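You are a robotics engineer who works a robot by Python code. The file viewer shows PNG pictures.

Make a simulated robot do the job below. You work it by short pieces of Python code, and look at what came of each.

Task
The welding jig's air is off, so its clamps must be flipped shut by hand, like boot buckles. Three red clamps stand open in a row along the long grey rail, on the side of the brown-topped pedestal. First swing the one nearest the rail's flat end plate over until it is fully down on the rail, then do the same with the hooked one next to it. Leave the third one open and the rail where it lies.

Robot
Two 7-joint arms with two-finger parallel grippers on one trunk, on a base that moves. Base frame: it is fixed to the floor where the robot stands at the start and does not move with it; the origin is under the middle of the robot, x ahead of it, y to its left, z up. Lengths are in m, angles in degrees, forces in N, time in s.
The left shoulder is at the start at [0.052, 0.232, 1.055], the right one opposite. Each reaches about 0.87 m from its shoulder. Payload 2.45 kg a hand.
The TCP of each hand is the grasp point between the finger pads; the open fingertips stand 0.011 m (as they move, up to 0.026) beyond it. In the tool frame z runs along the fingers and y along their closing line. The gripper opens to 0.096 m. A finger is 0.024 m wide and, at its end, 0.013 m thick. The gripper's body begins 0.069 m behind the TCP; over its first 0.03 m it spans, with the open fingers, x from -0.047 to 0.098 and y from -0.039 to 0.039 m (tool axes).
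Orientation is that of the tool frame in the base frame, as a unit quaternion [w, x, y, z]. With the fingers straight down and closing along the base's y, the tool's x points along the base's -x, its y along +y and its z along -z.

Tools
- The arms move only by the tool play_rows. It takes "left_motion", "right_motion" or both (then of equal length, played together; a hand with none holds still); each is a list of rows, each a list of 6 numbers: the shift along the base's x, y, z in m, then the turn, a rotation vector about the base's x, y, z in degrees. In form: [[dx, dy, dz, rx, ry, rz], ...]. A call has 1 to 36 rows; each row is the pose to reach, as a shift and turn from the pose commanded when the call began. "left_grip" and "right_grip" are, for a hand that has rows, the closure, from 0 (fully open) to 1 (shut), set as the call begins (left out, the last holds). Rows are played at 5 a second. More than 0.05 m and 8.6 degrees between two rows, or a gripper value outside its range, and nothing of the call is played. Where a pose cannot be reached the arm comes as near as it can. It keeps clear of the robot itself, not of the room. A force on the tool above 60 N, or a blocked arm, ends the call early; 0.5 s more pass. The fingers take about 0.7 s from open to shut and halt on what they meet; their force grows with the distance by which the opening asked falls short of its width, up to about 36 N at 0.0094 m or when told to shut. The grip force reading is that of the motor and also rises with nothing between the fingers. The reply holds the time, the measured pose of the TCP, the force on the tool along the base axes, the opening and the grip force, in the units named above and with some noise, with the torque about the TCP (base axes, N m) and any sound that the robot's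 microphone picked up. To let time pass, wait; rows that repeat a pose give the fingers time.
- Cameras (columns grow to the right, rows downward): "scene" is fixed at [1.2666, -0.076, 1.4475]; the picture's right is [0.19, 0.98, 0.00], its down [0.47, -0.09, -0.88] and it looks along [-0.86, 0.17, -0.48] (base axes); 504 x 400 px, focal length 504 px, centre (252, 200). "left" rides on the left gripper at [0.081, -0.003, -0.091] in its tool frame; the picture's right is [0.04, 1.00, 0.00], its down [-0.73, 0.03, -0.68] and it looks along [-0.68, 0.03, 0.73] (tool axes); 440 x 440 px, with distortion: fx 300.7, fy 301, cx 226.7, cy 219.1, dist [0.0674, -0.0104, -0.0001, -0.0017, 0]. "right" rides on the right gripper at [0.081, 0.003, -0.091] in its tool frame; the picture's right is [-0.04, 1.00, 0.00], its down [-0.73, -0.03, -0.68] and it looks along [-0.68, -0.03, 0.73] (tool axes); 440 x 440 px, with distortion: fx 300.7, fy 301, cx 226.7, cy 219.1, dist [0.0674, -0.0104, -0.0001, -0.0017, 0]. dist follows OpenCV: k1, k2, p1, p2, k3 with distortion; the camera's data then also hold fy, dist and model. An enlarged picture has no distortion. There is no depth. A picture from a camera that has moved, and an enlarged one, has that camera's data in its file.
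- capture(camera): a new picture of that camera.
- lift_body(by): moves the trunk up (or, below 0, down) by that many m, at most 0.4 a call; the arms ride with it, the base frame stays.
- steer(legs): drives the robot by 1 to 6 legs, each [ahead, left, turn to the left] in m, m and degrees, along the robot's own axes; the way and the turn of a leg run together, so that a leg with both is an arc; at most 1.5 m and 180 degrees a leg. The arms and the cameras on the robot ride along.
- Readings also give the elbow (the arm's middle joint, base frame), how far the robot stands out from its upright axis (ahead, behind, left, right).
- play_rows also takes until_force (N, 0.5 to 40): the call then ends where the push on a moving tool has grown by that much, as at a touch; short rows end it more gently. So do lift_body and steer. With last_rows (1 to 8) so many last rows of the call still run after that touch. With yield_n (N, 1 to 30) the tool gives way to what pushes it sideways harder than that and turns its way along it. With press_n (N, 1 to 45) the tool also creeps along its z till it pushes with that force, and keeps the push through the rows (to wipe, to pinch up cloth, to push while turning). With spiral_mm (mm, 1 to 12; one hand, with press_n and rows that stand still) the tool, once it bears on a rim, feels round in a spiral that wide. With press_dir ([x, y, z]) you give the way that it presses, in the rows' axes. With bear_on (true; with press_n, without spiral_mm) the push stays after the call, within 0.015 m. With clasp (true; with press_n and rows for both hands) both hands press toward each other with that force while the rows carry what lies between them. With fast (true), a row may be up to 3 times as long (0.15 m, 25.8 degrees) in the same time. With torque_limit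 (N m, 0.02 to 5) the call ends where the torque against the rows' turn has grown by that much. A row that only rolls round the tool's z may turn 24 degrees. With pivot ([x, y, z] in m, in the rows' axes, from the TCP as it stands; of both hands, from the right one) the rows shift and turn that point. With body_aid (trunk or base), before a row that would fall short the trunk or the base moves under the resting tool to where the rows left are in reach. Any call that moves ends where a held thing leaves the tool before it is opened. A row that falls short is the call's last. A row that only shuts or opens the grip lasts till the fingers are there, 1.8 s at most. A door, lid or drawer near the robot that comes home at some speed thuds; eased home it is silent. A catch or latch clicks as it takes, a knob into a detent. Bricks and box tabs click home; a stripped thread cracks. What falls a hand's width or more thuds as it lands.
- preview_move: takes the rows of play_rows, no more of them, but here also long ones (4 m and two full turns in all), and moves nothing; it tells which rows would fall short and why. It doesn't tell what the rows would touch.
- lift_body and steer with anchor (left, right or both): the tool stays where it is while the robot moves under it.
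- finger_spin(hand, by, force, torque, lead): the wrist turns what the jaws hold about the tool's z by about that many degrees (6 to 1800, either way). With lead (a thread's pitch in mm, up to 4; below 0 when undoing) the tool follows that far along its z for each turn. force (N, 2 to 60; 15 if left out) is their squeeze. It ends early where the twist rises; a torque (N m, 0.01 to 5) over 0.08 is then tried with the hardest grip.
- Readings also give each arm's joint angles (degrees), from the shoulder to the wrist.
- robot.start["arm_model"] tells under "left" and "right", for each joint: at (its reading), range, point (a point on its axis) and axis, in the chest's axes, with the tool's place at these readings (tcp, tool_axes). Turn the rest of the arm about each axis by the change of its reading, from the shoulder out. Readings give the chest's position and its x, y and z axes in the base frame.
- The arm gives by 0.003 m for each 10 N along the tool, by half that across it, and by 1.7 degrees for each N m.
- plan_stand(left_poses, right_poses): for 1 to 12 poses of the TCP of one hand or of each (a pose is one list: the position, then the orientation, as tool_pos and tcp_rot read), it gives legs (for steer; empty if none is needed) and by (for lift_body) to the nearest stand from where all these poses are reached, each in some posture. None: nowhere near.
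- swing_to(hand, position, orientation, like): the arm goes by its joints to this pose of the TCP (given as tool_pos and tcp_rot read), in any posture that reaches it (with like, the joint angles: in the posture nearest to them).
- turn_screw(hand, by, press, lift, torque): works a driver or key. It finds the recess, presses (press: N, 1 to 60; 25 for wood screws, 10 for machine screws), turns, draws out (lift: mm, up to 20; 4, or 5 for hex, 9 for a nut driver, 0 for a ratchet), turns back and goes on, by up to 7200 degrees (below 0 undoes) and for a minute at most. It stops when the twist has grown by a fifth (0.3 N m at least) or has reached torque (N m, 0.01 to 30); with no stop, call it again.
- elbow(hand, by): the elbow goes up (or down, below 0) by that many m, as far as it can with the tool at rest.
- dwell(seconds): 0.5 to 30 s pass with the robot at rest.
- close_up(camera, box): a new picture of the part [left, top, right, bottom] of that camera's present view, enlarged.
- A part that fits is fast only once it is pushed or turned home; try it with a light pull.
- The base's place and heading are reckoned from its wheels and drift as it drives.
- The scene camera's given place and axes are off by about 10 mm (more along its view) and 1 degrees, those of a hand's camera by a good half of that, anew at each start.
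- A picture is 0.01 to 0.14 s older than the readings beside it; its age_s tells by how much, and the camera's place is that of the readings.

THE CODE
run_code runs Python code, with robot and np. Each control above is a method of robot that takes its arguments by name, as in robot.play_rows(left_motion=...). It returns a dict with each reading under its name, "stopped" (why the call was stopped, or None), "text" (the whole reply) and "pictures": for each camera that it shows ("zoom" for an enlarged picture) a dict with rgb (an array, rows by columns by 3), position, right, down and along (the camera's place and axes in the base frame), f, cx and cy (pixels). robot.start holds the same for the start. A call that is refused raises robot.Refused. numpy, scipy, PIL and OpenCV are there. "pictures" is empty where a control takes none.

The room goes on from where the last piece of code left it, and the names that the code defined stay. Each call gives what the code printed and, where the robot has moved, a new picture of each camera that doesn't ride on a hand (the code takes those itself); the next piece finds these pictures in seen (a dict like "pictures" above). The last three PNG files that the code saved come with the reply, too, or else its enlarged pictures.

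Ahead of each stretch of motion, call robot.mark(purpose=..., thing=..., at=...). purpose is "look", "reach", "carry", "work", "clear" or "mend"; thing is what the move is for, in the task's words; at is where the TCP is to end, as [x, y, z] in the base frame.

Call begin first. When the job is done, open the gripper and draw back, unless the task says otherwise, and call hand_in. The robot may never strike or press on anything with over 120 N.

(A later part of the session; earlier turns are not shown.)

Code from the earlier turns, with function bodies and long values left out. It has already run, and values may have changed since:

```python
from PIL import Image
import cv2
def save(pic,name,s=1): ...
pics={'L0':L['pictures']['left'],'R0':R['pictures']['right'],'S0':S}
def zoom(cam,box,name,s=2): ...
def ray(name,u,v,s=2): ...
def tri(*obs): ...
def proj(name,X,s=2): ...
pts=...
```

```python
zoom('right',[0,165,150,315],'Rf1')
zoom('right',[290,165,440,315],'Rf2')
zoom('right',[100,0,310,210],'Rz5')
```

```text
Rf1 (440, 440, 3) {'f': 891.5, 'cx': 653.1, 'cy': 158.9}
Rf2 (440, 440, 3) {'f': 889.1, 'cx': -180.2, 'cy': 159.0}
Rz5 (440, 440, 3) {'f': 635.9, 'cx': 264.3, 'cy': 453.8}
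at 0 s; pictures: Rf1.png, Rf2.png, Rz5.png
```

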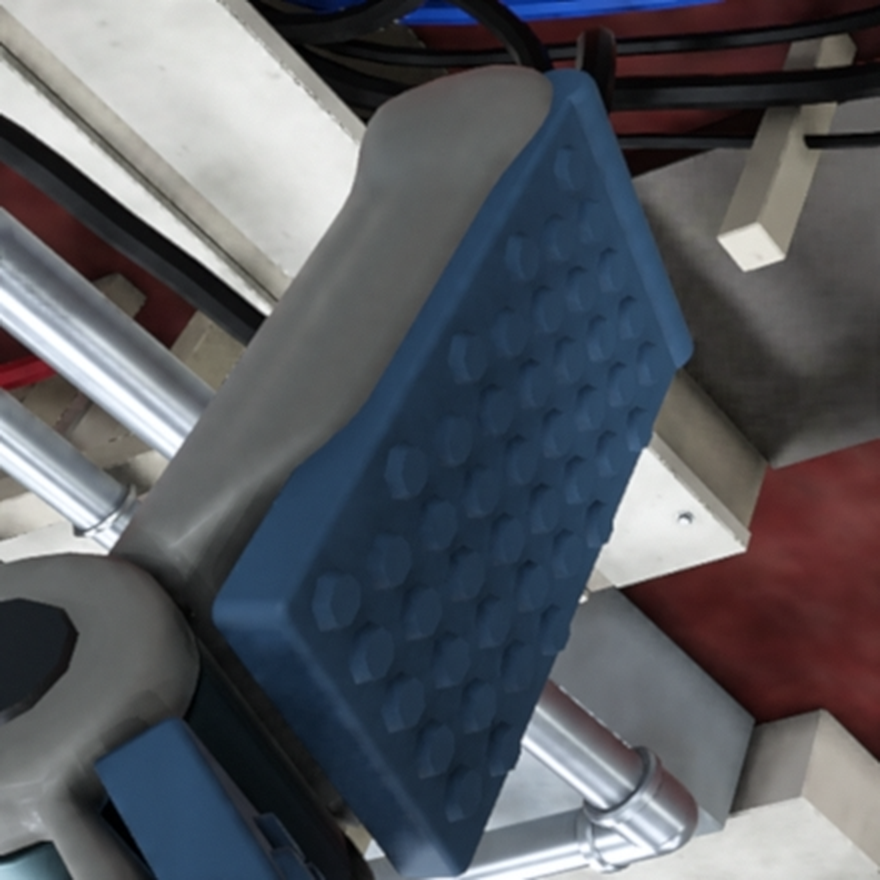

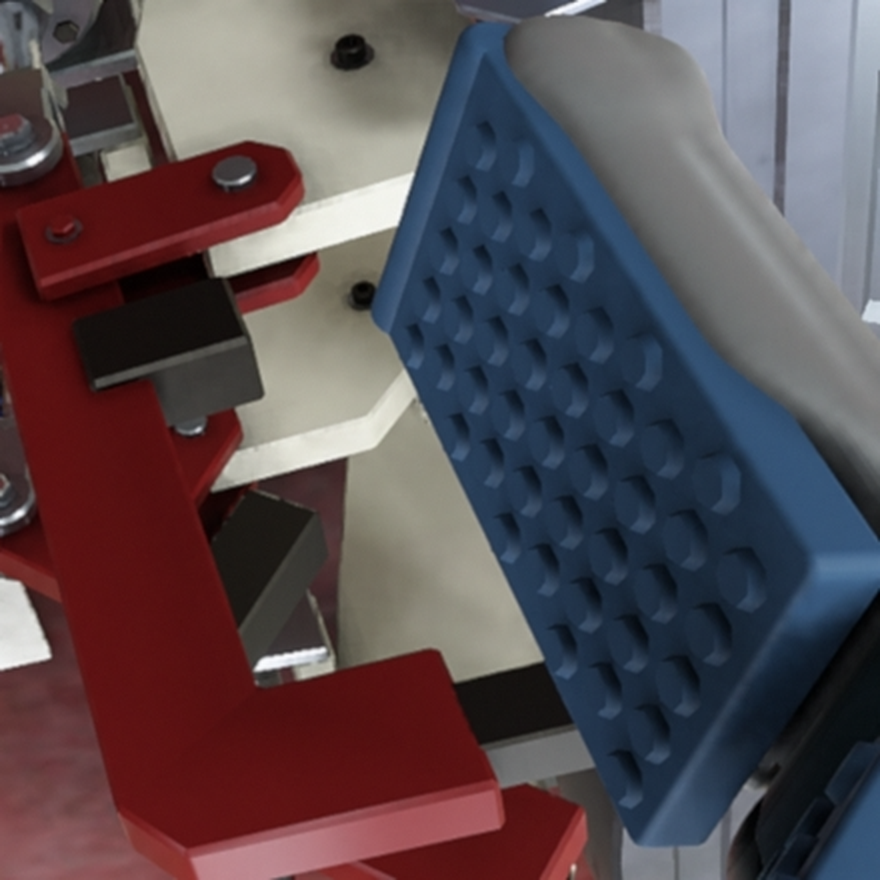

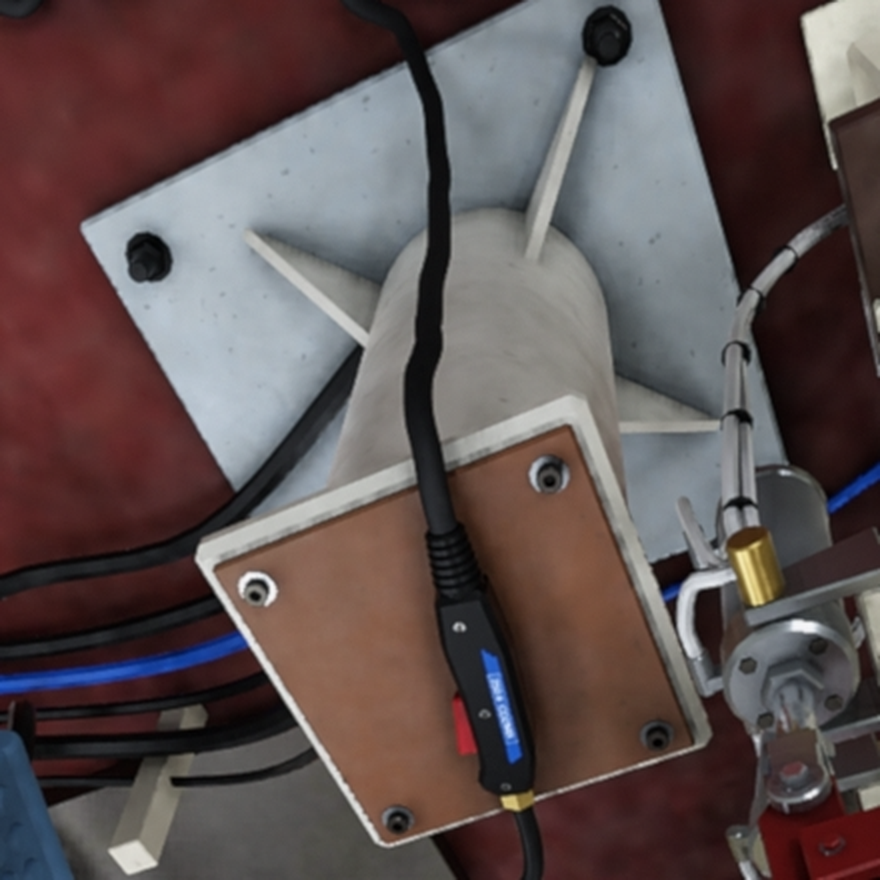

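```python
from scipy.optimize import least_squares
from scipy.spatial.transform import Rotation as Rot
def q2R(q): return Rot.from_quat([q[1],q[2],q[3],q[0]]).as_matrix()
def R2q(M):
    q=Rot.from_matrix(M).as_quat(); return [q[3],q[0],q[1],q[2]]
st=robot.start
TL=(np.array(st['left_tool_pos']),q2R(st['left_tcp_rot']));TR=(np.array(st['right_tool_pos']),q2R(st['right_tcp_rot']))
P=dict(pts); P.pop('c1 pivot (mixed)')
P.update({
'ped corner':[('Lz5',80,112),('Rz5',82,224)],
'b1':[('Lz5',47,521),('Rz5',255,593)],'b2':[('Lz5',354,413),('Rz5',549,478)],'b3':[('Lz5',279,800),('Rz5',398,822)],
't1':[('Lz5',272,579),('Rz5',459,627)],'t2':[('Lz5',327,682),('Rz5',484,714)],'t3':[('Lz5',373,767),('Rz5',505,787)],
'post':[('Lf1',207,152),('Rf1',752,247)],
'table':[('Lz5',709,56),('Rz5',830,124)],
'tube':[('Lz3',239,104),('Rz4',608,320)],
'pb1':[('Lz3',143,556),('Rz4',314,765)],'pb2':[('Lz3',380,846),('Rz2',704,432)],
'rail nl':[('Lz3',246,501),('Rz4',648,712),('Sz5',205,317)],
'rail nr':[('Lz3',427,450),('Rz4',866,641),('Sz5',350,267)],
'rail gr':[('Lz3',366,465),('Rz4',793,668),('Sz5',305,282)],
'ep tl':[('Lz3',117,531),('Sz5',97,349)],'ep tr':[('Lz3',596,358),('Sz5',467,273)],
'ep l':[('Lz3',84,508),('Rz4',430,723),('Sz5',52,412)],
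'gus pin':[('Lz4',406,314),('Sz5',927,502)],
'gus c1':[('Lz4',462,104),('Sz5',905,373)],'gus c2':[('Lz4',372,108),('Sz5',820,362)],
'c1 plate tr':[('Lz3',163,683),('Sz3',660,154)],
'c1 rod pin':[('Rz2',178,188),('Lf1',546,35)],
'c3 pivot':[('Rz3',516,603),('L0',430,641)],
})
camof=lambda n:n[0]
F=[ # (pic,u,v,hand,feature,sx,sy)
('Lf1',433,543,'L','pb',1,-1),('Lf2',600,590,'L','pb',1,1),('Rf1',286,607,'R','pb',1,-1),('Rf2',812,560,'R','pb',1,1),
('Lf1',541,785,'L','pb',-1,-1),('Lf2',450,820,'L','pb',-1,1),('Rf1',463,876,'R','pb',-1,-1),('Rf2',640,843,'R','pb',-1,1),
('Lf1',723,335,'L','tip',-1,-1),('Lf2',260,360,'L','tip',-1,1),('Rf1',691,358,'R','tip',-1,-1),('Rf2',375,320,'R','tip',-1,1),
('Lf1',660,73,'L','tip',1,-1),('Lf2',355,121,'L','tip',1,1),('Rf1',585,74,'R','tip',1,-1),('Rf2',466,30,'R','tip',1,1),
('Lf1',168,584,'L','kn',1,-1),
('Sf_r',141,175,'R','kn',-1,-1),('Sf_r',901,159,'R','kn',-1,1),('Sf_l',178,238,'L','kn',-1,-1),('Sf_l',860,218,'L','kn',-1,1),
('Sf_r',257,465,'R','tip',-1,-1),('Sf_r',848,445,'R','tip',-1,1),('Sf_l',230,513,'L','tip',-1,-1),('Sf_l',766,495,'L','tip',-1,1),('Sf_l',712,462,'L','tip',1,1)]
names=list(P)
X0=np.array([tri(*P[k])[0] for k in names])
f0={'pb':[0.011,0.048,-0.027],'tip':[0.011,0.047,0.010],'kn':[0.013,0.06,-0.03]}
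def cproj(name,X,c,s=2):
    p=pics[name]; Rm=Rot.from_rotvec(c[3:]).as_matrix()
    Xe=Rm.T@(np.array(X)-p['position']-c[:3])+p['position']
    return proj(name,Xe,s)
def unpack(z):
    C={'S':z[0:6],'L':z[6:12],'R':z[12:18]};ff={'pb':z[18:21],'tip':z[21:24],'kn':z[24:27]};return C,ff,z[27:].reshape(-1,3)
def res(z):
    C,ff,X=unpack(z);r=[]
    for k,x in zip(names,X):
        for n,u,v in P[k]:
            r+=list((cproj(n,x,C[n[0]])-[u,v])/(3 if n!='L0' else 1.5))
    for n,u,v,h,f,sx,sy in F:
        T=TL if h=='L' else TR
        r+=list((cproj(n,T[0]+T[1]@(ff[f]*[sx,sy,1]),C[n[0]])-[u,v])/(5 if n[0]!='S' else 4))
    r+=list(C['S'][:3]/0.01)+list(C['S'][3:]/0.015)
    for h in 'LR': r+=list(C[h][:3]/0.005)+list(C[h][3:]/0.009)
    r+=list((ff['tip']-f0['tip'])/0.001)+list((ff['pb']-f0['pb'])/[0.001,0.001,0.01])+list((ff['kn']-f0['kn'])/0.01)
    g=dict(zip(names,X))
    r+=[(g['b1'][2]-g['b2'][2])/0.001,(g['b3'][2]-g['b2'][2])/0.001,(g['ped corner'][2]-0.015)/0.01]
    return np.array(r)
z0=np.concatenate([np.zeros(18),f0['pb'],f0['tip'],f0['kn'],X0.ravel()])
sol=least_squares(res,z0,loss='soft_l1',x_scale=0.01)
C,ff,X=unpack(sol.x);G=dict(zip(names,X))
for h in C: print(h,C[h][:3],np.degrees(C[h][3:]))
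print(ff,sol.cost)
for k in names: print(k,G[k],[np.round(cproj(n,G[k],C[n[0]])-[u,v],0).tolist() for n,u,v in P[k]])
for n,u,v,h,f,sx,sy in F:
    T=TL if h=='L' else TR
    print(n,f,np.round(cproj(n,T[0]+T[1]@(ff[f]*[sx,sy,1]),C[n[0]])-[u,v],0),end='; ')
```

```text
S [ 0.0049  0.0055 -0.0007] [0.4212 0.5411 0.23  ]
L [-0.0078 -0.0029  0.0028] [ 0.2582 -0.2749  0.0447]
R [ 0.0056 -0.0007 -0.0073] [-0.2066  0.5143 -0.0531]
{'pb': array([ 0.0117,  0.05  , -0.0321]), 'tip': array([0.0123, 0.0487, 0.01  ]), 'kn': array([ 0.0133,  0.0611, -0.0364])} 70.84725490477214
c1 top near-left [0.7147 0.0009 1.1741] [[-2.0, 1.0], [2.0, 0.0]]
c1 top near-right [0.6924 0.0606 1.1721] [[-0.0, 0.0], [0.0, 0.0]]
c1 top far-right [0.7085 0.0664 1.1721] [[1.0, -0.0], [-1.0, -0.0]]
c1 top far-left [0.7308 0.0062 1.174 ] [[-0.0, 0.0], [1.0, 0.0]]
c1 block top near-right [0.6943 0.0433 1.0336] [[0.0, -0.0], [-0.0, -0.0]]
c1 block top far-right [0.7164 0.052  1.0332] [[1.0, -0.0], [-1.0, -0.0]]
c1 pad top near right [0.6825 0.0884 1.1622] [[0.0, 0.0], [-0.0, -0.0]]
c1 pad top far right [0.6979 0.0945 1.1615] [[2.0, 0.0], [-2.0, -0.0]]
c2 ch near-left [0.8439 0.1112 1.1171] [[0.0, 0.0], [1.0, -1.0], [-1.0, 1.0]]
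c2 ch near-right [0.8379 0.1276 1.1199] [[-2.0, -0.0], [-0.0, -1.0], [3.0, 1.0]]
c2 ch far-right [0.8542 0.1331 1.1207] [[-1.0, -0.0], [-1.0, 1.0], [4.0, -0.0]]
c2 ch far-left [0.86   0.1171 1.1177] [[-0.0, 0.0], [1.0, 1.0], [-0.0, -1.0]]
c2 tip far [0.8451 0.1567 1.0926] [[2.0, -2.0], [-3.0, -2.0], [0.0, 1.0]]
c2 tip near [0.8296 0.1504 1.0928] [[0.0, -0.0], [-0.0, 0.0]]
c2 pivot near [0.8405 0.077  0.9234] [[0.0, -2.0], [-0.0, 3.0]]
c2 knee near [0.8709 0.0356 1.0443] [[0.0, 0.0], [-1.0, -0.0]]
c2 rod pin [0.8684 0.0072 0.927 ] [[-0.0, 3.0], [0.0, -3.0]]
ped corner [ 0.6872 -0.5607  0.0161] [[0.0, -0.0], [-0.0, 0.0]]
b1 [ 0.7437 -0.2928  0.6649] [[-0.0, 1.0], [0.0, -1.0]]
b2 [ 0.6769 -0.1083  0.6649] [[0.0, 1.0], [-0.0, -2.0]]
b3 [ 0.9285 -0.2243  0.6649] [[-0.0, 0.0], [0.0, -0.0]]
t1 [ 0.7585 -0.1659  0.6911] [[0.0, -0.0], [-0.0, 0.0]]
t2 [ 0.8226 -0.1548  0.6906] [[0.0, -0.0], [-0.0, 0.0]]
t3 [ 0.882  -0.1444  0.6898] [[0.0, -0.0], [-0.0, 0.0]]
post [ 1.2586 -0.588   0.295 ] [[0.0, -0.0], [-0.0, 0.0]]
table [0.5374 0.065  0.5056] [[0.0, -2.0], [-0.0, 3.0]]
tube [0.5488 0.1343 0.9334] [[-0.0, 0.0], [0.0, -0.0]]
pb1 [0.6733 0.0965 0.9277] [[-0.0, 1.0], [0.0, -1.0]]
pb2 [0.8234 0.1511 0.8711] [[-0.0, 0.0], [0.0, -0.0]]
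rail nl [0.6133 0.1387 0.9985] [[-2.0, 2.0], [1.0, -2.0], [1.0, 1.0]]
rail nr [0.5975 0.1805 0.9987] [[0.0, -3.0], [-1.0, 2.0], [2.0, -1.0]]
rail gr [0.6028 0.1668 0.9989] [[0.0, 1.0], [0.0, -1.0], [-0.0, 0.0]]
ep tl [0.6219 0.1093 0.9987] [[1.0, 0.0], [-1.0, -0.0]]
ep tr [0.5826 0.2172 0.9832] [[-0.0, -0.0], [0.0, -0.0]]
ep l [0.6249 0.098  0.9837] [[-1.0, -1.0], [4.0, 1.0], [-1.0, 2.0]]
gus pin [0.6673 0.3056 0.9608] [[-2.0, -1.0], [1.0, -0.0]]
gus c1 [0.5919 0.3378 0.9437] [[62.0, 2.0], [-4.0, 1.0]]
gus c2 [0.5914 0.3131 0.9498] [[85.0, 2.0], [-4.0, 1.0]]
c1 plate tr [0.6737 0.1111 0.9853] [[-2.0, -0.0], [2.0, 0.0]]
c1 rod pin [ 0.6988 -0.0032  0.9295] [[-0.0, 2.0], [0.0, -4.0]]
c3 pivot [1.1253 0.2123 0.9783] [[-0.0, 0.0], [0.0, -0.0]]
Lf1 pb [-1.  2.]; Lf2 pb [-0. -2.]; Rf1 pb [-1.  1.]; Rf2 pb [1. 1.]; Lf1 pb [0. 1.]; Lf2 pb [ 1. -4.]; Rf1 pb [ 2. -1.]; Rf2 pb [-4. -0.]; Lf1 tip [-0. -5.]; Lf2 tip [-1.  3.]; Rf1 tip [-1. -3.]; Rf2 tip [-1.  1.]; Lf1 tip [-0.  3.]; Lf2 tip [-1. -1.]; Rf1 tip [-1.  1.]; Rf2 tip [ 3. -2.]; Lf1 kn [ 2. -1.]; Sf_r kn [-2.  1.]; Sf_r kn [1. 0.]; Sf_l kn [ 0. -3.]; Sf_l kn [ 2. -1.]; Sf_r tip [ 2. -0.]; Sf_r tip [0. 1.]; Sf_l tip [ 3. -1.]; Sf_l tip [-3. -3.]; Sf_l tip [-1.  2.];
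at 0 s; pictures: none, as the robot has not moved
```

```python
for k in ('gus c1','gus c2'): P.pop(k)
names=list(P)
z0=np.concatenate([sol.x[:27],np.array([G[k] for k in names]).ravel()])
sol=least_squares(res,z0,loss='soft_l1',x_scale=0.01)
C,ff,X=unpack(sol.x);G=dict(zip(names,X))
for h in C: print(h,C[h][:3],np.degrees(C[h][3:]))
for k1,k2,off in (('b1','b3',0),('b1','b2',90),('c1 top near-left','c1 top near-right',90),('c1 top far-left','c1 top far-right',90),('rail nl','rail nr',90),('ep tl','ep tr',90)):
    d=G[k2]-G[k1];print(k1,k2,np.degrees(np.arctan2(d[1],d[0]))-off,d[2])
th=np.radians(20.2);A=np.array([np.cos(th),np.sin(th),0]);B=np.array([-np.sin(th),np.cos(th),0]);Z=np.array([0,0,1.])
J=np.stack([A,B,Z],1)
for k in names: print(k,J.T@G[k])
def cray(n,u,v,s=2):
    o,d=ray(n,u,v,s);c=C[n[0]];return o+c[:3],Rot.from_rotvec(c[3:]).apply(d)
def onplane(n,u,v,a,s=2):
    o,d=cray(n,u,v,s);t=(a-o@A)/(d@A);return J.T@(o+t*d)
def ctri(*obs):
    Aa=np.zeros((3,3));b=np.zeros(3);rs=[cray(*o) for o in obs]
    for o,d in rs:
        M=np.eye(3)-np.outer(d,d);Aa+=M;b+=M@o
    X=np.linalg.solve(Aa,b)
    return J.T@X,np.array([np.linalg.norm(np.cross(X-o,d)) for o,d in rs])
```

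```text
S [ 0.0046  0.0041 -0.0002] [0.4554 0.4998 0.1389]
L [-0.0077 -0.0028  0.0028] [ 0.211  -0.2164  0.0249]
R [ 0.0057 -0.0007 -0.0073] [-0.2151  0.563  -0.0592]
b1 b3 20.367990522892423 2.0578202603482865e-05
b1 b2 19.894785149726545 2.6589666478060714e-05
c1 top near-left c1 top near-right 20.419196566122736 -0.0020562661929204307
c1 top far-left c1 top far-right 20.24336287997211 -0.001985876353223226
rail nl rail nr 20.70752595378086 0.00017582014189532202
ep tl ep tr 19.926333417452724 -0.01564875799854515
c1 top near-left [ 0.6705 -0.246   1.1741]
c1 top near-right [ 0.6702 -0.1823  1.172 ]
c1 top far-right [ 0.6873 -0.1824  1.172 ]
c1 top far-left [ 0.6873 -0.2466  1.174 ]
c1 block top near-right [ 0.6662 -0.1991  1.0335]
c1 block top far-right [ 0.6899 -0.1986  1.033 ]
c1 pad top near right [ 0.6707 -0.1527  1.1621]
c1 pad top far right [ 0.6872 -0.1523  1.1615]
c2 ch near-left [ 0.8298 -0.187   1.1169]
c2 ch near-right [ 0.8299 -0.1697  1.1197]
c2 ch far-right [ 0.8471 -0.1701  1.1204]
c2 ch far-left [ 0.847  -0.1871  1.1175]
c2 tip far [ 0.8468 -0.1448  1.0923]
c2 tip near [ 0.83   -0.1454  1.0926]
c2 pivot near [ 0.8145 -0.2179  0.9234]
c2 knee near [ 0.8291 -0.2674  1.044 ]
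c2 rod pin [ 0.8166 -0.293   0.9271]
ped corner [ 0.4497 -0.7631  0.0175]
b1 [ 0.5957 -0.531   0.666 ]
b2 [ 0.5968 -0.3351  0.666 ]
b3 [ 0.7923 -0.5304  0.666 ]
t1 [ 0.6534 -0.4171  0.6921]
t2 [ 0.7173 -0.4288  0.6915]
t3 [ 0.7765 -0.4397  0.6907]
post [ 0.9749 -0.9836  0.2982]
table [ 0.5258 -0.1246  0.507 ]
tube [ 0.561  -0.0635  0.9336]
pb1 [ 0.6646 -0.142   0.9279]
pb2 [ 0.824  -0.1426  0.8712]
rail nl [ 0.6233 -0.0816  0.9984]
rail nr [ 0.6229 -0.037   0.9985]
rail gr [ 0.6231 -0.0517  0.9988]
ep tl [ 0.6211 -0.1122  0.9986]
ep tr [0.6216 0.0026 0.9829]
ep l [ 0.62   -0.1239  0.9835]
gus pin [0.7317 0.0565 0.9606]
c1 plate tr [ 0.6703 -0.1284  0.9851]
c1 rod pin [ 0.6541 -0.2443  0.9297]
c3 pivot [ 1.1282 -0.1894  0.9781]
at 0 s; pictures: none, as the robot has not moved
```

```python
a1=0.6788;a2=0.8385
print('c1 pivot R',onplane('Rz2',512,255,a1-0.024),'S',onplane('Sz3',514,343,a1+0.024))
for d in (0.02,0.022,0.026,0.028): print(d,onplane('Rz2',512,255,a1-d),onplane('Sz3',514,343,a1+d))
print('c1 outline (far face)')
for n,u,v in [('Sz2',623,112),('Sz2',613,308),('Sz2',405,365),('Sz2',203,293),('Sz2',270,197),('Sz2',773,130),('Sz2',767,218),('Sz2',620,255),('Sz2',390,795),('Sz2',200,795),('Sz3',165,300),('Sz3',322,150),('Sz3',165,570)]:
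    print(u,v,onplane(n,u,v,a1+0.009))
print('block');
for n,u,v in [('Sz3',447,125),('Sz3',444,222),('Sz3',268,283),('Sz3',268,180)]: print(u,v,onplane(n,u,v,a1+0.012))
print('link')
for n,u,v in [('Sz3',255,360),('Sz3',255,485),('Sz3',535,262),('Sz3',530,378)]: print(u,v,onplane(n,u,v,a1+0.02))
print('plate')
for n,u,v in [('Sz3',420,282),('Sz3',703,195),('Sz3',762,325),('Sz3',428,640)]: print(u,v,onplane(n,u,v,a1+0.009))
print('c2 outline near face')
for n,u,v in [('Lz2',470,775),('Lz2',535,773),('Lz2',652,650),('Lz2',574,591),('Lz2',535,620),('Lz2',365,478),('Lz2',233,568),('Lz2',280,362),('Lz2',207,290)]: print(u,v,onplane(n,u,v,a2-0.009))
print('block')
for n,u,v in [('Lz2',352,478),('Lz2',556,274),('Lz2',506,246),('Lz2',380,362)]: print(u,v,onplane(n,u,v,a2-0.012))
print('link')
for n,u,v in [('Lz2',280,292),('Lz2',342,335),('Lz2',465,130),('Lz2',520,170),('Lz2',463,156),('Lz2',333,277)]: print(u,v,onplane(n,u,v,a2-0.022))
print('plate')
for n,u,v in [('Lz2',510,197),('Lz2',672,160),('Lz2',795,57)]: print(u,v,onplane(n,u,v,a2-0.009))
print('rail along')
def onz(n,u,v,z,s=2):
    o,d=cray(n,u,v,s);t=(z-o[2])/d[2];return J.T@(o+t*d)
for n,u,v in [('Lz4',212,776),('Lz4',285,762),('Lz3',425,870),('Lz3',620,870),('Sz4',1000,598),('Sz4',590,252),('Sz4',1000,405)]: print(n,u,v,onz(n,u,v,0.9985))
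```

```text
c1 pivot R [ 0.6548 -0.1873  0.9794] S [ 0.7028 -0.1892  0.9798]
0.02 [ 0.6588 -0.1869  0.9748] [ 0.6988 -0.1865  0.9757]
0.022 [ 0.6568 -0.1871  0.9771] [ 0.7008 -0.1879  0.9777]
0.026 [ 0.6528 -0.1875  0.9817] [ 0.7048 -0.1906  0.9818]
0.028 [ 0.6508 -0.1877  0.984 ] [ 0.7068 -0.192   0.9838]
c1 outline (far face)
623 112 [ 0.6878 -0.1829  1.1719]
613 308 [ 0.6878 -0.1838  1.1367]
405 365 [ 0.6878 -0.2231  1.1372]
203 293 [ 0.6878 -0.2587  1.1598]
270 197 [ 0.6878 -0.2468  1.173 ]
773 130 [ 0.6878 -0.1532  1.1614]
767 218 [ 0.6878 -0.1536  1.1454]
620 255 [ 0.6878 -0.1827  1.1462]
390 795 [ 0.6878 -0.226   1.0557]
200 795 [ 0.6878 -0.2616  1.0684]
165 300 [ 0.6878 -0.2638  1.0117]
322 150 [ 0.6878 -0.2274  1.0349]
165 570 [ 0.6878 -0.2658  0.9409]
block
447 125 [ 0.6908 -0.1994  1.0325]
444 222 [ 0.6908 -0.1997  1.0078]
268 283 [ 0.6908 -0.2419  1.0091]
268 180 [ 0.6908 -0.2416  1.0348]
link
255 360 [ 0.6988 -0.2495  0.9982]
255 485 [ 0.6988 -0.25    0.9655]
535 262 [ 0.6988 -0.1818  0.9955]
530 378 [ 0.6988 -0.1821  0.9642]
plate
420 282 [ 0.6878 -0.2035  0.9915]
703 195 [ 0.6878 -0.1295  0.9855]
762 325 [ 0.6878 -0.1099  0.9406]
428 640 [ 0.6878 -0.2     0.8882]
c2 outline near face
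470 775 [ 0.8295 -0.1866  1.1165]
535 773 [ 0.8295 -0.1702  1.119 ]
652 650 [ 0.8295 -0.1452  1.0923]
574 591 [ 0.8295 -0.1678  1.0714]
535 620 [ 0.8295 -0.177   1.0776]
365 478 [ 0.8295 -0.2347  1.0222]
233 568 [ 0.8295 -0.2677  1.0431]
280 362 [ 0.8295 -0.2726  0.9729]
207 290 [ 0.8295 -0.3066  0.9363]
block
352 478 [ 0.8265 -0.2364  1.024 ]
556 274 [ 0.8265 -0.1876  0.9662]
506 246 [ 0.8265 -0.2054  0.9506]
380 362 [ 0.8265 -0.2371  0.9846]
link
280 292 [ 0.8165 -0.2688  0.9589]
342 335 [ 0.8165 -0.2439  0.9815]
465 130 [ 0.8165 -0.2211  0.9084]
520 170 [ 0.8165 -0.1994  0.9318]
463 156 [ 0.8165 -0.2196  0.9198]
333 277 [ 0.8165 -0.2524  0.9578]
plate
510 197 [ 0.8295 -0.2097  0.9271]
672 160 [ 0.8295 -0.1589  0.9278]
795 57 [ 0.8295 -0.1237  0.8959]
rail along
Lz4 212 776 [ 0.9344 -0.0815  0.9985]
Lz4 285 762 [ 0.9345 -0.0458  0.9985]
Lz3 425 870 [ 0.7384 -0.083   0.9985]
Lz3 620 870 [ 0.7543 -0.0337  0.9985]
Sz4 1000 598 [ 0.9084 -0.0866  0.9985]
Sz4 590 252 [ 0.7775 -0.0829  0.9985]
Sz4 1000 405 [ 0.8676 -0.0391  0.9985]
at 0 s; pictures: none, as the robot has not moved
```

```python
zoom('scene',[100,260,280,400],'Sb')
zoom('left',[150,0,440,150],'Lt')
zoom('right',[220,0,440,120],'Rt')
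def W(a,b,z): return J@np.array([a,b,z])
def ori(phi,flip=False):
    # tool z tilted toward +B by phi ; y along +A (x along +B at phi 0) or flipped
    p=np.radians(phi);z=np.sin(p)*B-np.cos(p)*Z;y=-A if flip else A
    return np.stack([np.cross(y,z),y,z],1)
piv1=np.array([-0.1872,0.977]);piv2=np.array([-0.219,0.921])
def arc(piv,g,t):
    t=np.radians(t);r=np.array(g)-piv
    return piv+np.array([r[0]*np.cos(t)+r[1]*np.sin(t),-r[0]*np.sin(t)+r[1]*np.cos(t)])
g1=[-0.243,1.155];g2=[-0.195,1.095]
for flip in (False,True):
  for p0,p1 in ((44,21),(60,21),(30,0),(20,-10)):
    poses=[list(W(a1,*arc(piv1,g1,t)))+R2q(ori(p0-t,flip)) for t in (0,30,60,88)]+[list(W(a2,*arc(piv2,g2,t)))+R2q(ori(p1-t,flip)) for t in (0,21,42)]
    for hand in ('left','right'):
        r=robot.plan_stand(**{hand+'_poses':poses})
        print(flip,p0,p1,hand,r['text'])
```

```text
Sb (400, 504, 3) {'f': 1409.7, 'cx': 425.6, 'cy': -160.0}
Lt (440, 440, 3) {'f': 466.9, 'cx': 117.9, 'cy': 342.1}
Rt (440, 440, 3) {'f': 620.0, 'cx': 13.5, 'cy': 454.2}
False 44 21 left legs: [[0.3, -0.075, 0.0], [0.0, 0.0, -15.0]]
by: 0.0
False 44 21 right legs: [[0.225, 0.15, 0.0], [0.0, 0.0, 30.0]]
by: 0.1
False 60 21 left legs: [[0.3, -0.075, 0.0], [0.0, 0.0, -15.0]]
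by: 0.1
False 60 21 right legs: [[0.225, 0.15, 0.0], [0.0, 0.0, 30.0]]
by: 0.1
False 30 0 left legs: [[0.3, -0.075, 0.0]]
by: 0.1
False 30 0 right legs: [[0.3, 0.15, 0.0], [0.0, 0.0, 30.0]]
by: 0.0
False 20 -10 left legs: [[0.3, -0.075, 0.0]]
by: 0.1
False 20 -10 right legs: [[0.3, 0.15, 0.0], [0.0, 0.0, 30.0]]
by: 0.0
True 44 21 left legs: [[0.3, -0.075, 0.0], [0.0, 0.0, -15.0]]
by: 0.0
True 44 21 right legs: [[0.225, 0.15, 0.0], [0.0, 0.0, 30.0]]
by: 0.1
True 60 21 left legs: [[0.3, -0.075, 0.0], [0.0, 0.0, -15.0]]
by: 0.1
True 60 21 right legs: [[0.225, 0.15, 0.0], [0.0, 0.0, 30.0]]
by: 0.1
True 30 0 left legs: [[0.3, -0.075, 0.0]]
by: 0.1
True 30 0 right legs: [[0.3, 0.15, 0.0], [0.0, 0.0, 30.0]]
by: 0.0
True 20 -10 left legs: [[0.3, -0.075, 0.0]]
by: 0.1
True 20 -10 right legs: [[0.3, 0.15, 0.0], [0.0, 0.0, 30.0]]
by: 0.0
at 0 s; pictures: scene, Sb.png, Lt.png, Rt.png
```

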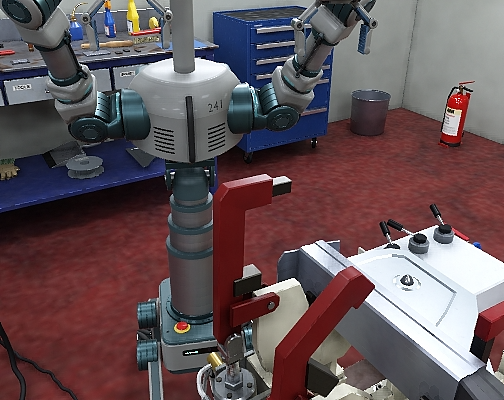

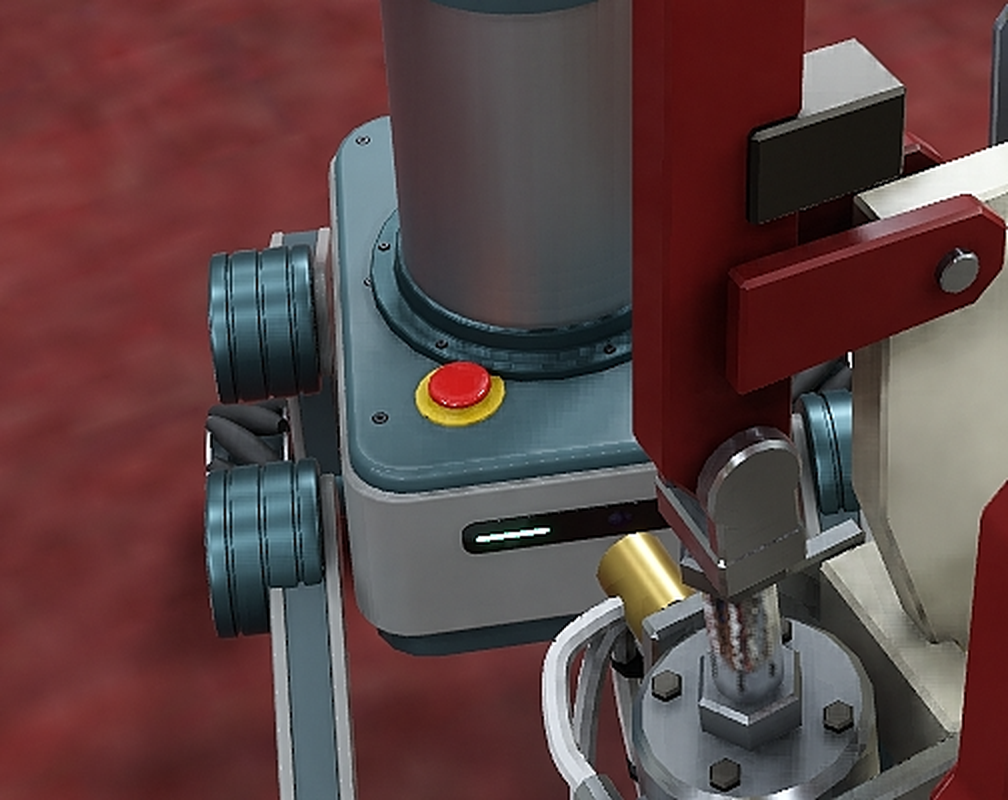

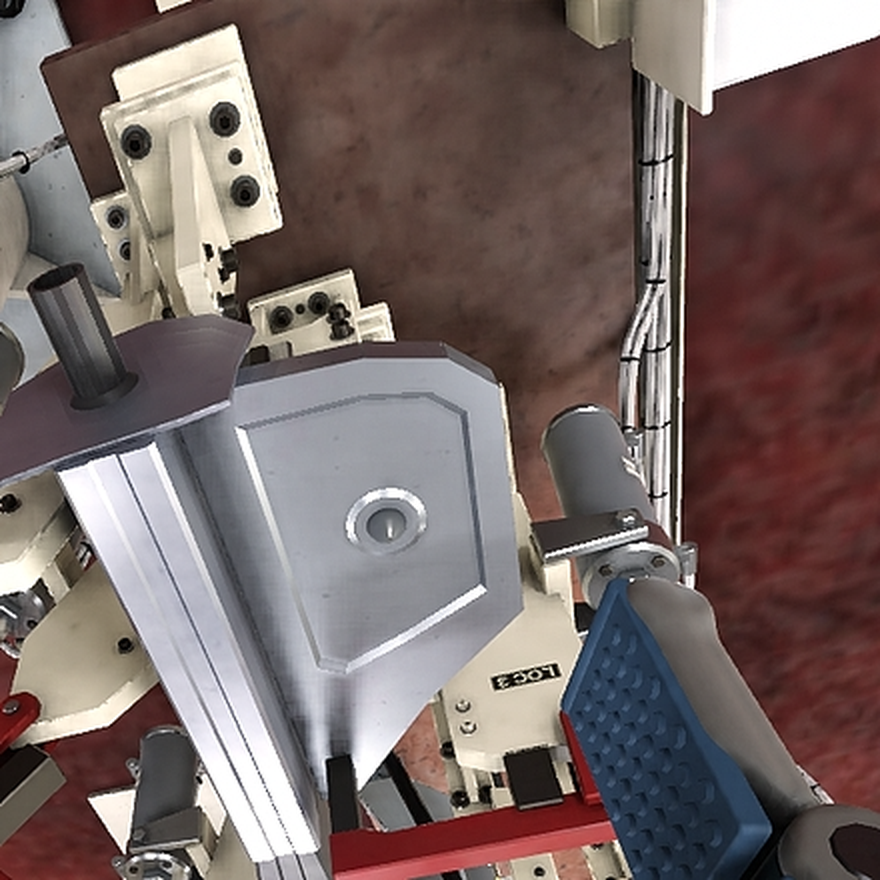

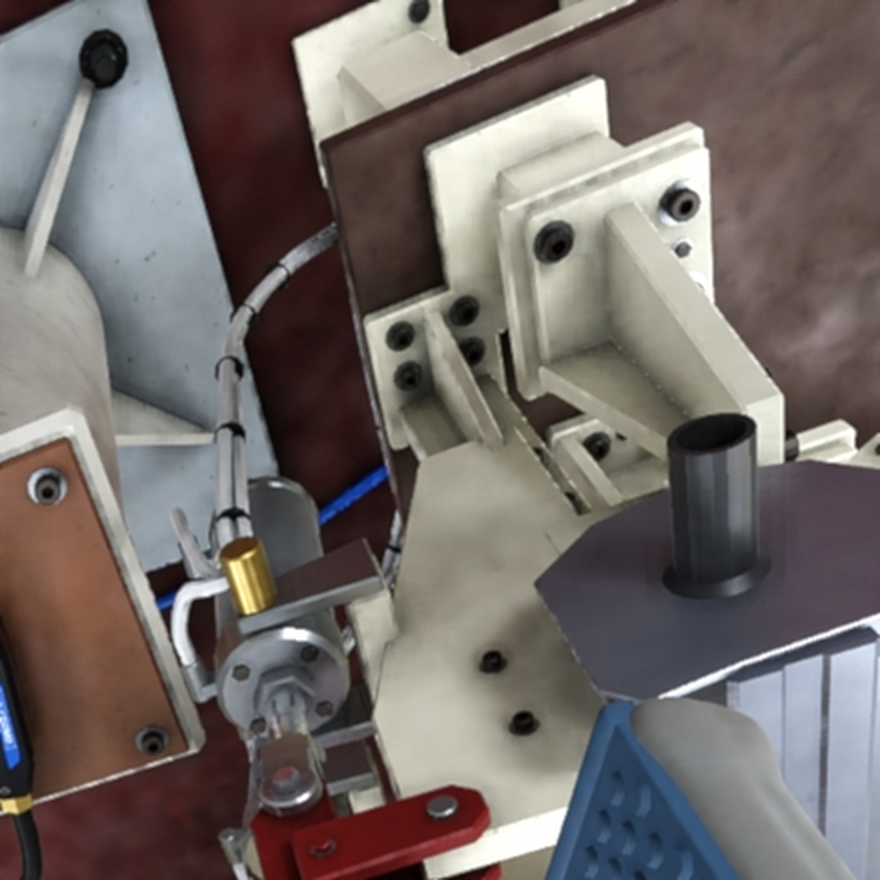

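```python
def onzW(n,u,v,z,s=2): return J@onz(n,u,v,z,s)
for lab,n,u,v,z in [('table foot','Rt',297,40,0.015),('foot2','Rt',440,0,0.015),('ped plate R','Rt',152,0,0.016),('ped plate','Rz5',530,0,0.016),('ped plate','Rz5',82,224,0.016),
  ('cable','S0',0,650,0.01),('cable','S0',20,700,0.01),('cable','S0',80,740,0.01),('cable','S0',150,795,0.01),('cable','S0',45,795,0.01),('cable R','Rz5',350,0,0.01),('cable R','Rz5',420,60,0.01),
  ('rear wheel','Sb',208,410,0.12),('rear wheel','Sb',285,410,0.12),('leg','Sb',280,795,0.12),('leg','Sb',352,795,0.12),('hip','Sb',207,550,0.25),('hip rear','Sb',210,320,0.25),('body top corner','Sb',355,470,0.37),('box','Lt',710,113,0.85),('box','Lt',710,113,0.75)]:
    print(lab,onzW(n,u,v,z),onz(n,u,v,z))
zoom('scene',[0,280,150,400],'Sc')
```

```text
table foot [0.5471 0.1273 0.015 ] [ 0.5574 -0.0695  0.015 ]
foot2 [0.5228 0.2516 0.015 ] [0.5775 0.0556 0.015 ]
ped plate R [ 0.5121 -0.0052  0.016 ] [ 0.4788 -0.1817  0.016 ]
ped plate [ 0.5247 -0.1162  0.016 ] [ 0.4523 -0.2902  0.016 ]
ped plate [ 0.6857 -0.5605  0.016 ] [ 0.45   -0.7627  0.016 ]
cable [-0.4979 -0.7837  0.01  ] [-0.7378 -0.5636  0.01  ]
cable [-0.3401 -0.7111  0.01  ] [-0.5648 -0.55    0.01  ]
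cable [-0.2118 -0.579   0.01  ] [-0.3987 -0.4702  0.01  ]
cable [-0.0573 -0.4371  0.01  ] [-0.2047 -0.3904  0.01  ]
cable [-0.0912 -0.617   0.01  ] [-0.2986 -0.5475  0.01  ]
cable R [ 0.5188 -0.2753  0.01  ] [ 0.3919 -0.4375  0.01  ]
cable R [ 0.5659 -0.2178  0.01  ] [ 0.4559 -0.3998  0.01  ]
rear wheel [-0.2353 -0.2141  0.12  ] [-0.2947 -0.1196  0.12  ]
rear wheel [-0.2258 -0.1631  0.12  ] [-0.2682 -0.0751  0.12  ]
leg [ 0.0964 -0.171   0.12  ] [ 0.0315 -0.1937  0.12  ]
leg [ 0.1041 -0.1303  0.12  ] [ 0.0527 -0.1582  0.12  ]
hip [ 0.0295 -0.1998  0.25  ] [-0.0414 -0.1977  0.25  ]
hip rear [-0.1711 -0.1995  0.25  ] [-0.2294 -0.1282  0.25  ]
body top corner [ 0.1097 -0.11    0.37  ] [ 0.065  -0.1411  0.37  ]
box [0.4849 0.45   0.85  ] [0.6104 0.2549 0.85  ]
box [0.5032 0.4953 0.75  ] [0.6433 0.2911 0.75  ]
Sc (400, 504, 3) {'f': 1678.3, 'cx': 840.0, 'cy': -266.7}
at 0 s; pictures: Sc.png
```

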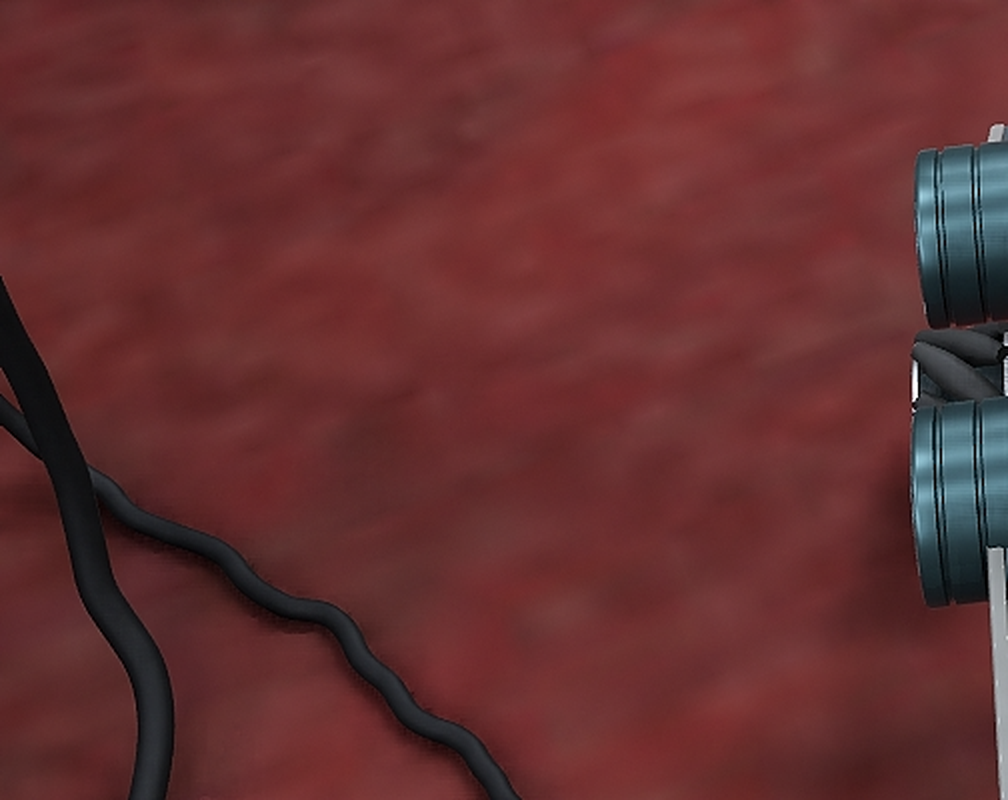

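```python
AM=st['arm_model']
def fk(hand,q):
    m=AM[hand];Rm=np.eye(3);t=np.zeros(3);pts_=[]
    for i in range(7):
        p=np.array(m['point'][i]);ax=np.array(m['axis'][i]);ax=ax/np.linalg.norm(ax)
        pts_.append(Rm@p+t)
        Ri=Rot.from_rotvec(ax*np.radians(q[i]-m['at'][i])).as_matrix()
        t=Rm@(p-Ri@p)+t;Rm=Rm@Ri
    return Rm@np.array(m['tcp'])+t,Rm@np.array(m['tool_axes']).T,np.array(pts_)
ch0=np.array(st['chest position']);cR0=np.array(st['chest axes']).T
for h in ('left','right'):
    p,Rm,pp=fk(h,AM[h]['at']);print(ch0+cR0@p,cR0@Rm,ch0+cR0@pp[3])
for h,y in (('left',0.232),):
  for z in (0.9,1.1):
    for x in (0.66,0.70,0.72,0.75,0.8):
        print(z,x,robot.plan_stand(left_poses=[[x,y,z,0,0,1,0]])['text'].replace('\n',' '))
im=np.array(Image.open('scene.png'))
for x in np.arange(-0.1,0.6,0.1):
    for y in np.arange(-0.4,0.8,0.1):
        u,v=cproj('S0',[x,y,0],C['S']);cv2.circle(im,(int(u),int(v)),3,(0,255,0) if abs(y)>0.01 and abs(x)>0.01 else (255,255,0),-1)
Image.fromarray(im).save('grid.png')
zoom('scene',[340,190,504,320],'Sbox')
for z in (0.7,0.75,0.8,0.85,0.9):
    print(z,onzW('Lt',710,113,z),onzW('Lt',715,88,z),onzW('Lt',880,38,z),'|',onzW('Sz5',600,318,z),onzW('S0',875,452,z),onzW('S0',710,508,z))
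```

```text
[0.4702 0.2152 1.2899] [[-1.     -0.0015  0.0037]
 [-0.0015  1.     -0.0006]
 [-0.0037 -0.0006 -1.    ]] [0.2191 0.3336 1.3394]
[ 0.4345 -0.1049  1.3017] [[-1.      0.0002  0.0036]
 [ 0.0002  1.      0.0003]
 [-0.0036  0.0003 -1.    ]] [ 0.223  -0.2836  1.3504]
0.9 0.66 legs: [[0.075, 0.0, 0.0]] by: 0.0
0.9 0.7 legs: [[0.15, 0.0, 0.0]] by: 0.0
0.9 0.72 legs: [[0.15, 0.0, 0.0]] by: 0.0
0.9 0.75 legs: [[0.225, 0.0, 0.0]] by: 0.0
0.9 0.8 legs: [[0.225, 0.0, 0.0]] by: 0.0
1.1 0.66 legs: [[0.15, 0.0, 0.0]] by: 0.0
1.1 0.7 legs: [[0.225, 0.0, 0.0]] by: 0.0
1.1 0.72 legs: [[0.225, 0.0, 0.0]] by: 0.0
1.1 0.75 legs: [[0.225, 0.0, 0.0]] by: 0.0
1.1 0.8 legs: [[0.3, -0.075, 0.0]] by: 0.0
Sbox (400, 504, 3) {'f': 1547.3, 'cx': -270.4, 'cy': 31.0}
0.7 [0.5123 0.518  0.7   ] [0.4988 0.5158 0.7   ] [0.469  0.6056 0.7   ] | [0.2046 0.4348 0.7   ] [0.1384 0.7011 0.7   ] [0.2322 0.4113 0.7   ]
0.75 [0.5032 0.4953 0.75  ] [0.4907 0.4933 0.75  ] [0.463  0.5765 0.75  ] | [0.276  0.4009 0.75  ] [0.2142 0.6494 0.75  ] [0.3018 0.379  0.75  ]
0.8 [0.494  0.4726 0.8   ] [0.4825 0.4708 0.8   ] [0.457  0.5474 0.8   ] | [0.3473 0.367  0.8   ] [0.29   0.5977 0.8   ] [0.3713 0.3467 0.8   ]
0.85 [0.4849 0.45   0.85  ] [0.4743 0.4483 0.85  ] [0.4511 0.5183 0.85  ] | [0.4187 0.3331 0.85  ] [0.3657 0.5459 0.85  ] [0.4408 0.3143 0.85  ]
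0.9 [0.4757 0.4273 0.9   ] [0.4662 0.4258 0.9   ] [0.4451 0.4892 0.9   ] | [0.4901 0.2992 0.9   ] [0.4415 0.4942 0.9   ] [0.5103 0.282  0.9   ]
at 0 s; pictures: scene, grid.png, Sbox.png
```

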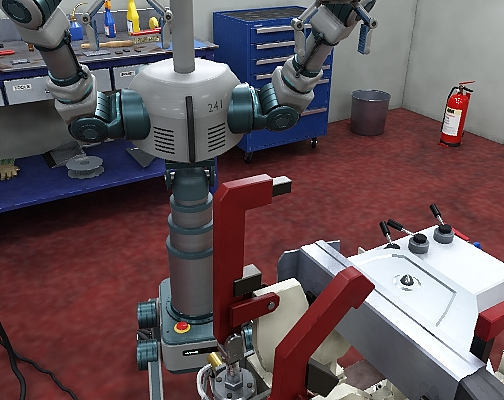

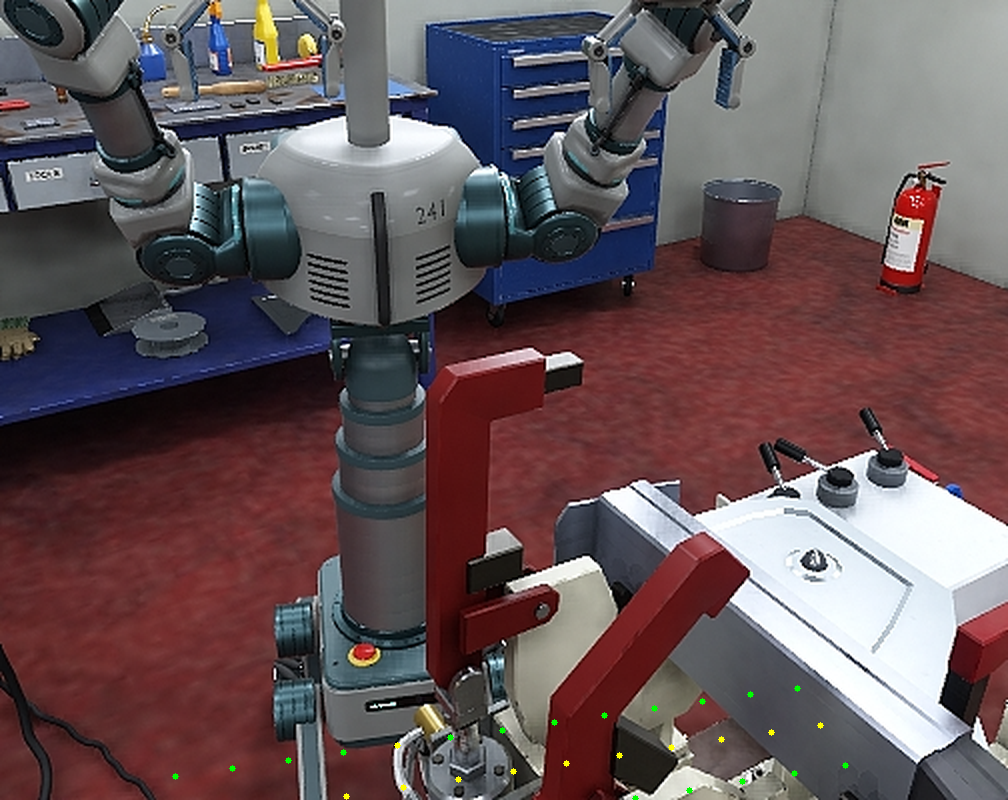

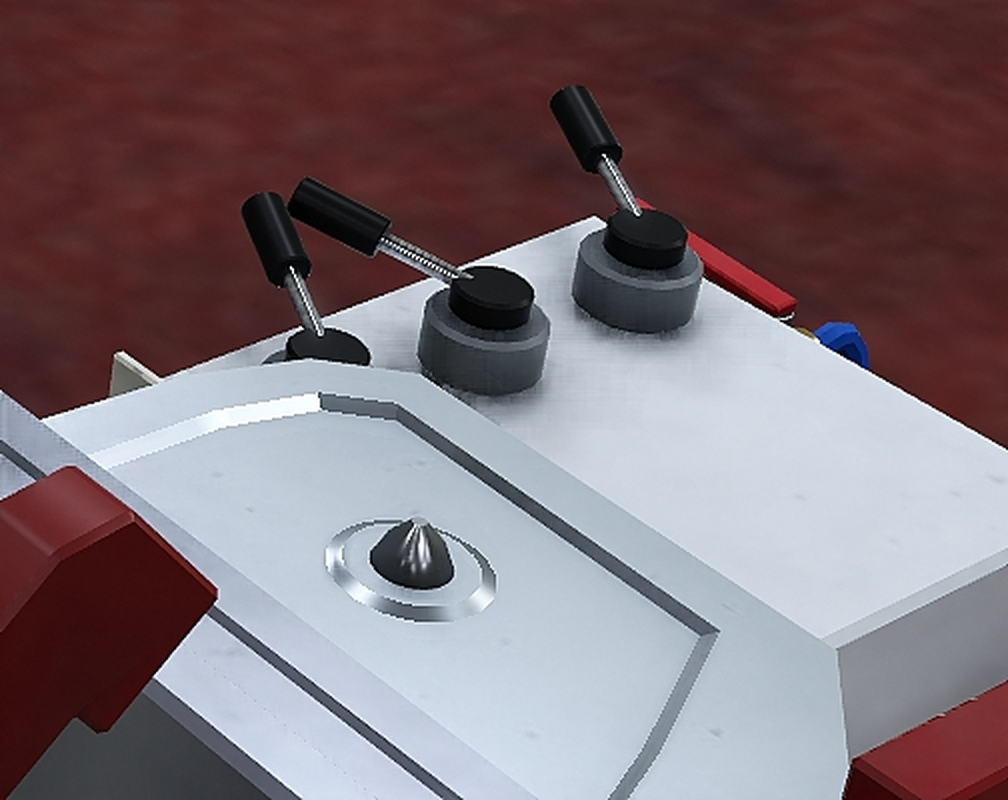

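```python
g1=np.array([-0.247,1.160]);g2=np.array([-0.198,1.098])
def path(p1,p2,flip=False):
    out=[]
    def add(a,bz,phi,back=0):
        Rm=ori(phi,flip);out.append((W(a,*bz)-back*Rm[:,2],Rm))
    add(a1,g1,p1,0.07)
    for t in (0,15,30,45,60,75,88): add(a1,arc(piv1,g1,t),p1-t)
    add(a1,arc(piv1,g1,88),p1-88,0.07)
    add(a2,g2,p2,0.07)
    for t in (0,14,28,42): add(a2,arc(piv2,g2,t),p2-t)
    add(a2,arc(piv2,g2,42),p2-42,0.07)
    return out
def rows_from(cur,poses):
    return [list(p-cur[0])+list(np.degrees(Rot.from_matrix(Rm@cur[1].T).as_rotvec())) for p,Rm in poses]
def virt(poses,dx,dy,yaw,lift):
    Rz=Rot.from_euler('z',yaw,degrees=True).as_matrix()
    return [(Rz.T@(p-[dx,dy,lift]),Rz.T@Rm) for p,Rm in poses]
for base in [(0.13,0.0,-20,0.0),(0.13,0.0,-20,0.1),(0.13,0.0,-20,0.2),(0.15,-0.05,0,0.2),(0.11,0,-20,0.2)]:
    for p1,p2 in ((40,10),(30,0)):
        r=robot.preview_move(left_motion=rows_from(TL,virt(path(p1,p2),*base)))
        print(base,p1,p2,r['text'][:600].replace('\n',' | '),'\n')
```

```text
(0.13, 0.0, -20, 0.0) 40 10 left hand would fall short: row 1, 2, 3, 4, 5, 6, 7, 8, 9, 10, 11, 12, 13, 14, 15 (row 1: joint 3, 6 at its end (1 is at the shoulder); short by 0.121 m and 55.0 degrees; another posture of the arm reaches the last pose; with body_aid the robot looks for a place from which the rows are in reach) 

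(0.13, 0.0, -20, 0.0) 30 0 left hand would fall short: row 1, 2, 3, 4, 5, 6, 7, 8, 9, 10, 11, 12, 13, 14, 15 (row 1: joint 3, 6, 7 at its end (1 is at the shoulder); short by 0.104 m and 47.0 degrees; another posture of the arm reaches the last pose; with body_aid the robot looks for a place from which the rows are in reach) 

(0.13, 0.0, -20, 0.1) 40 10 left hand would fall short: row 1, 2, 3, 4, 5, 6, 7, 8, 9, 10, 11, 12, 13, 14, 15 (row 1: joint 3, 6, 7 at its end (1 is at the shoulder); short by 0.157 m and 47.0 degrees; another posture of the arm reaches the last pose; with body_aid the robot looks for a place from which the rows are in reach) 

(0.13, 0.0, -20, 0.1) 30 0 left hand would fall short: row 1, 2, 3, 4, 5, 6, 7, 8, 9, 10, 11, 12, 13, 14, 15 (row 1: joint 6, 7 at its end (1 is at the shoulder); short by 0.132 m and 39.0 degrees; another posture of the arm reaches the last pose; with body_aid the robot looks for a place from which the rows are in reach) 

(0.13, 0.0, -20, 0.2) 40 10 left hand would fall short: row 1, 2, 3, 4, 5, 6, 7, 8, 9, 10, 11, 12, 13, 14, 15 (row 1: joint 6, 7 at its end (1 is at the shoulder); short by 0.171 m and 37.0 degrees; another posture of the arm reaches the last pose; with body_aid the robot looks for a place from which the rows are in reach) 

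(0.13, 0.0, -20, 0.2) 30 0 left hand would fall short: row 1, 2, 3, 4, 5, 6, 7, 8, 9, 10, 11, 12, 13, 14, 15 (row 1: joint 6, 7 at its end (1 is at the shoulder); short by 0.13 m and 27.0 degrees; another posture of the arm reaches the last pose; with body_aid the robot looks for a place from which the rows are in reach) 

(0.15, -0.05, 0, 0.2) 40 10 left hand would fall short: row 1, 2, 3, 4, 5, 6, 7, 8, 9, 10, 11, 12, 13, 14, 15 (row 1: joint 6, 7 at its end (1 is at the shoulder); short by 0.221 m and 49.0 degrees; another posture of the arm reaches the last pose; with body_aid the robot looks for a place from which the rows are in reach) 

(0.15, -0.05, 0, 0.2) 30 0 left hand would fall short: row 1, 2, 3, 4, 5, 6, 7, 8, 9, 10, 11, 12, 13, 14, 15 (row 1: joint 6, 7 at its end (1 is at the shoulder); short by 0.182 m and 39.0 degrees; another posture of the arm reaches the last pose; with body_aid the robot looks for a place from which the rows are in reach) 

(0.11, 0, -20, 0.2) 40 10 left hand would fall short: row 1, 2, 3, 4, 5, 6, 7, 8, 9, 10, 11, 12, 13, 14, 15 (row 1: joint 6, 7 at its end (1 is at the shoulder); short by 0.187 m and 40.0 degrees; another posture of the arm reaches the last pose; with body_aid the robot looks for a place from which the rows are in reach) 

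(0.11, 0, -20, 0.2) 30 0 left hand would fall short: row 1, 2, 3, 4, 5, 6, 7, 8, 9, 10, 11, 12, 13, 14, 15 (row 1: joint 6, 7 at its end (1 is at the shoulder); short by 0.146 m and 29.0 degrees; another posture of the arm reaches the last pose; with body_aid the robot looks for a place from which the rows are in reach)
at 0 s; pictures: scene
```

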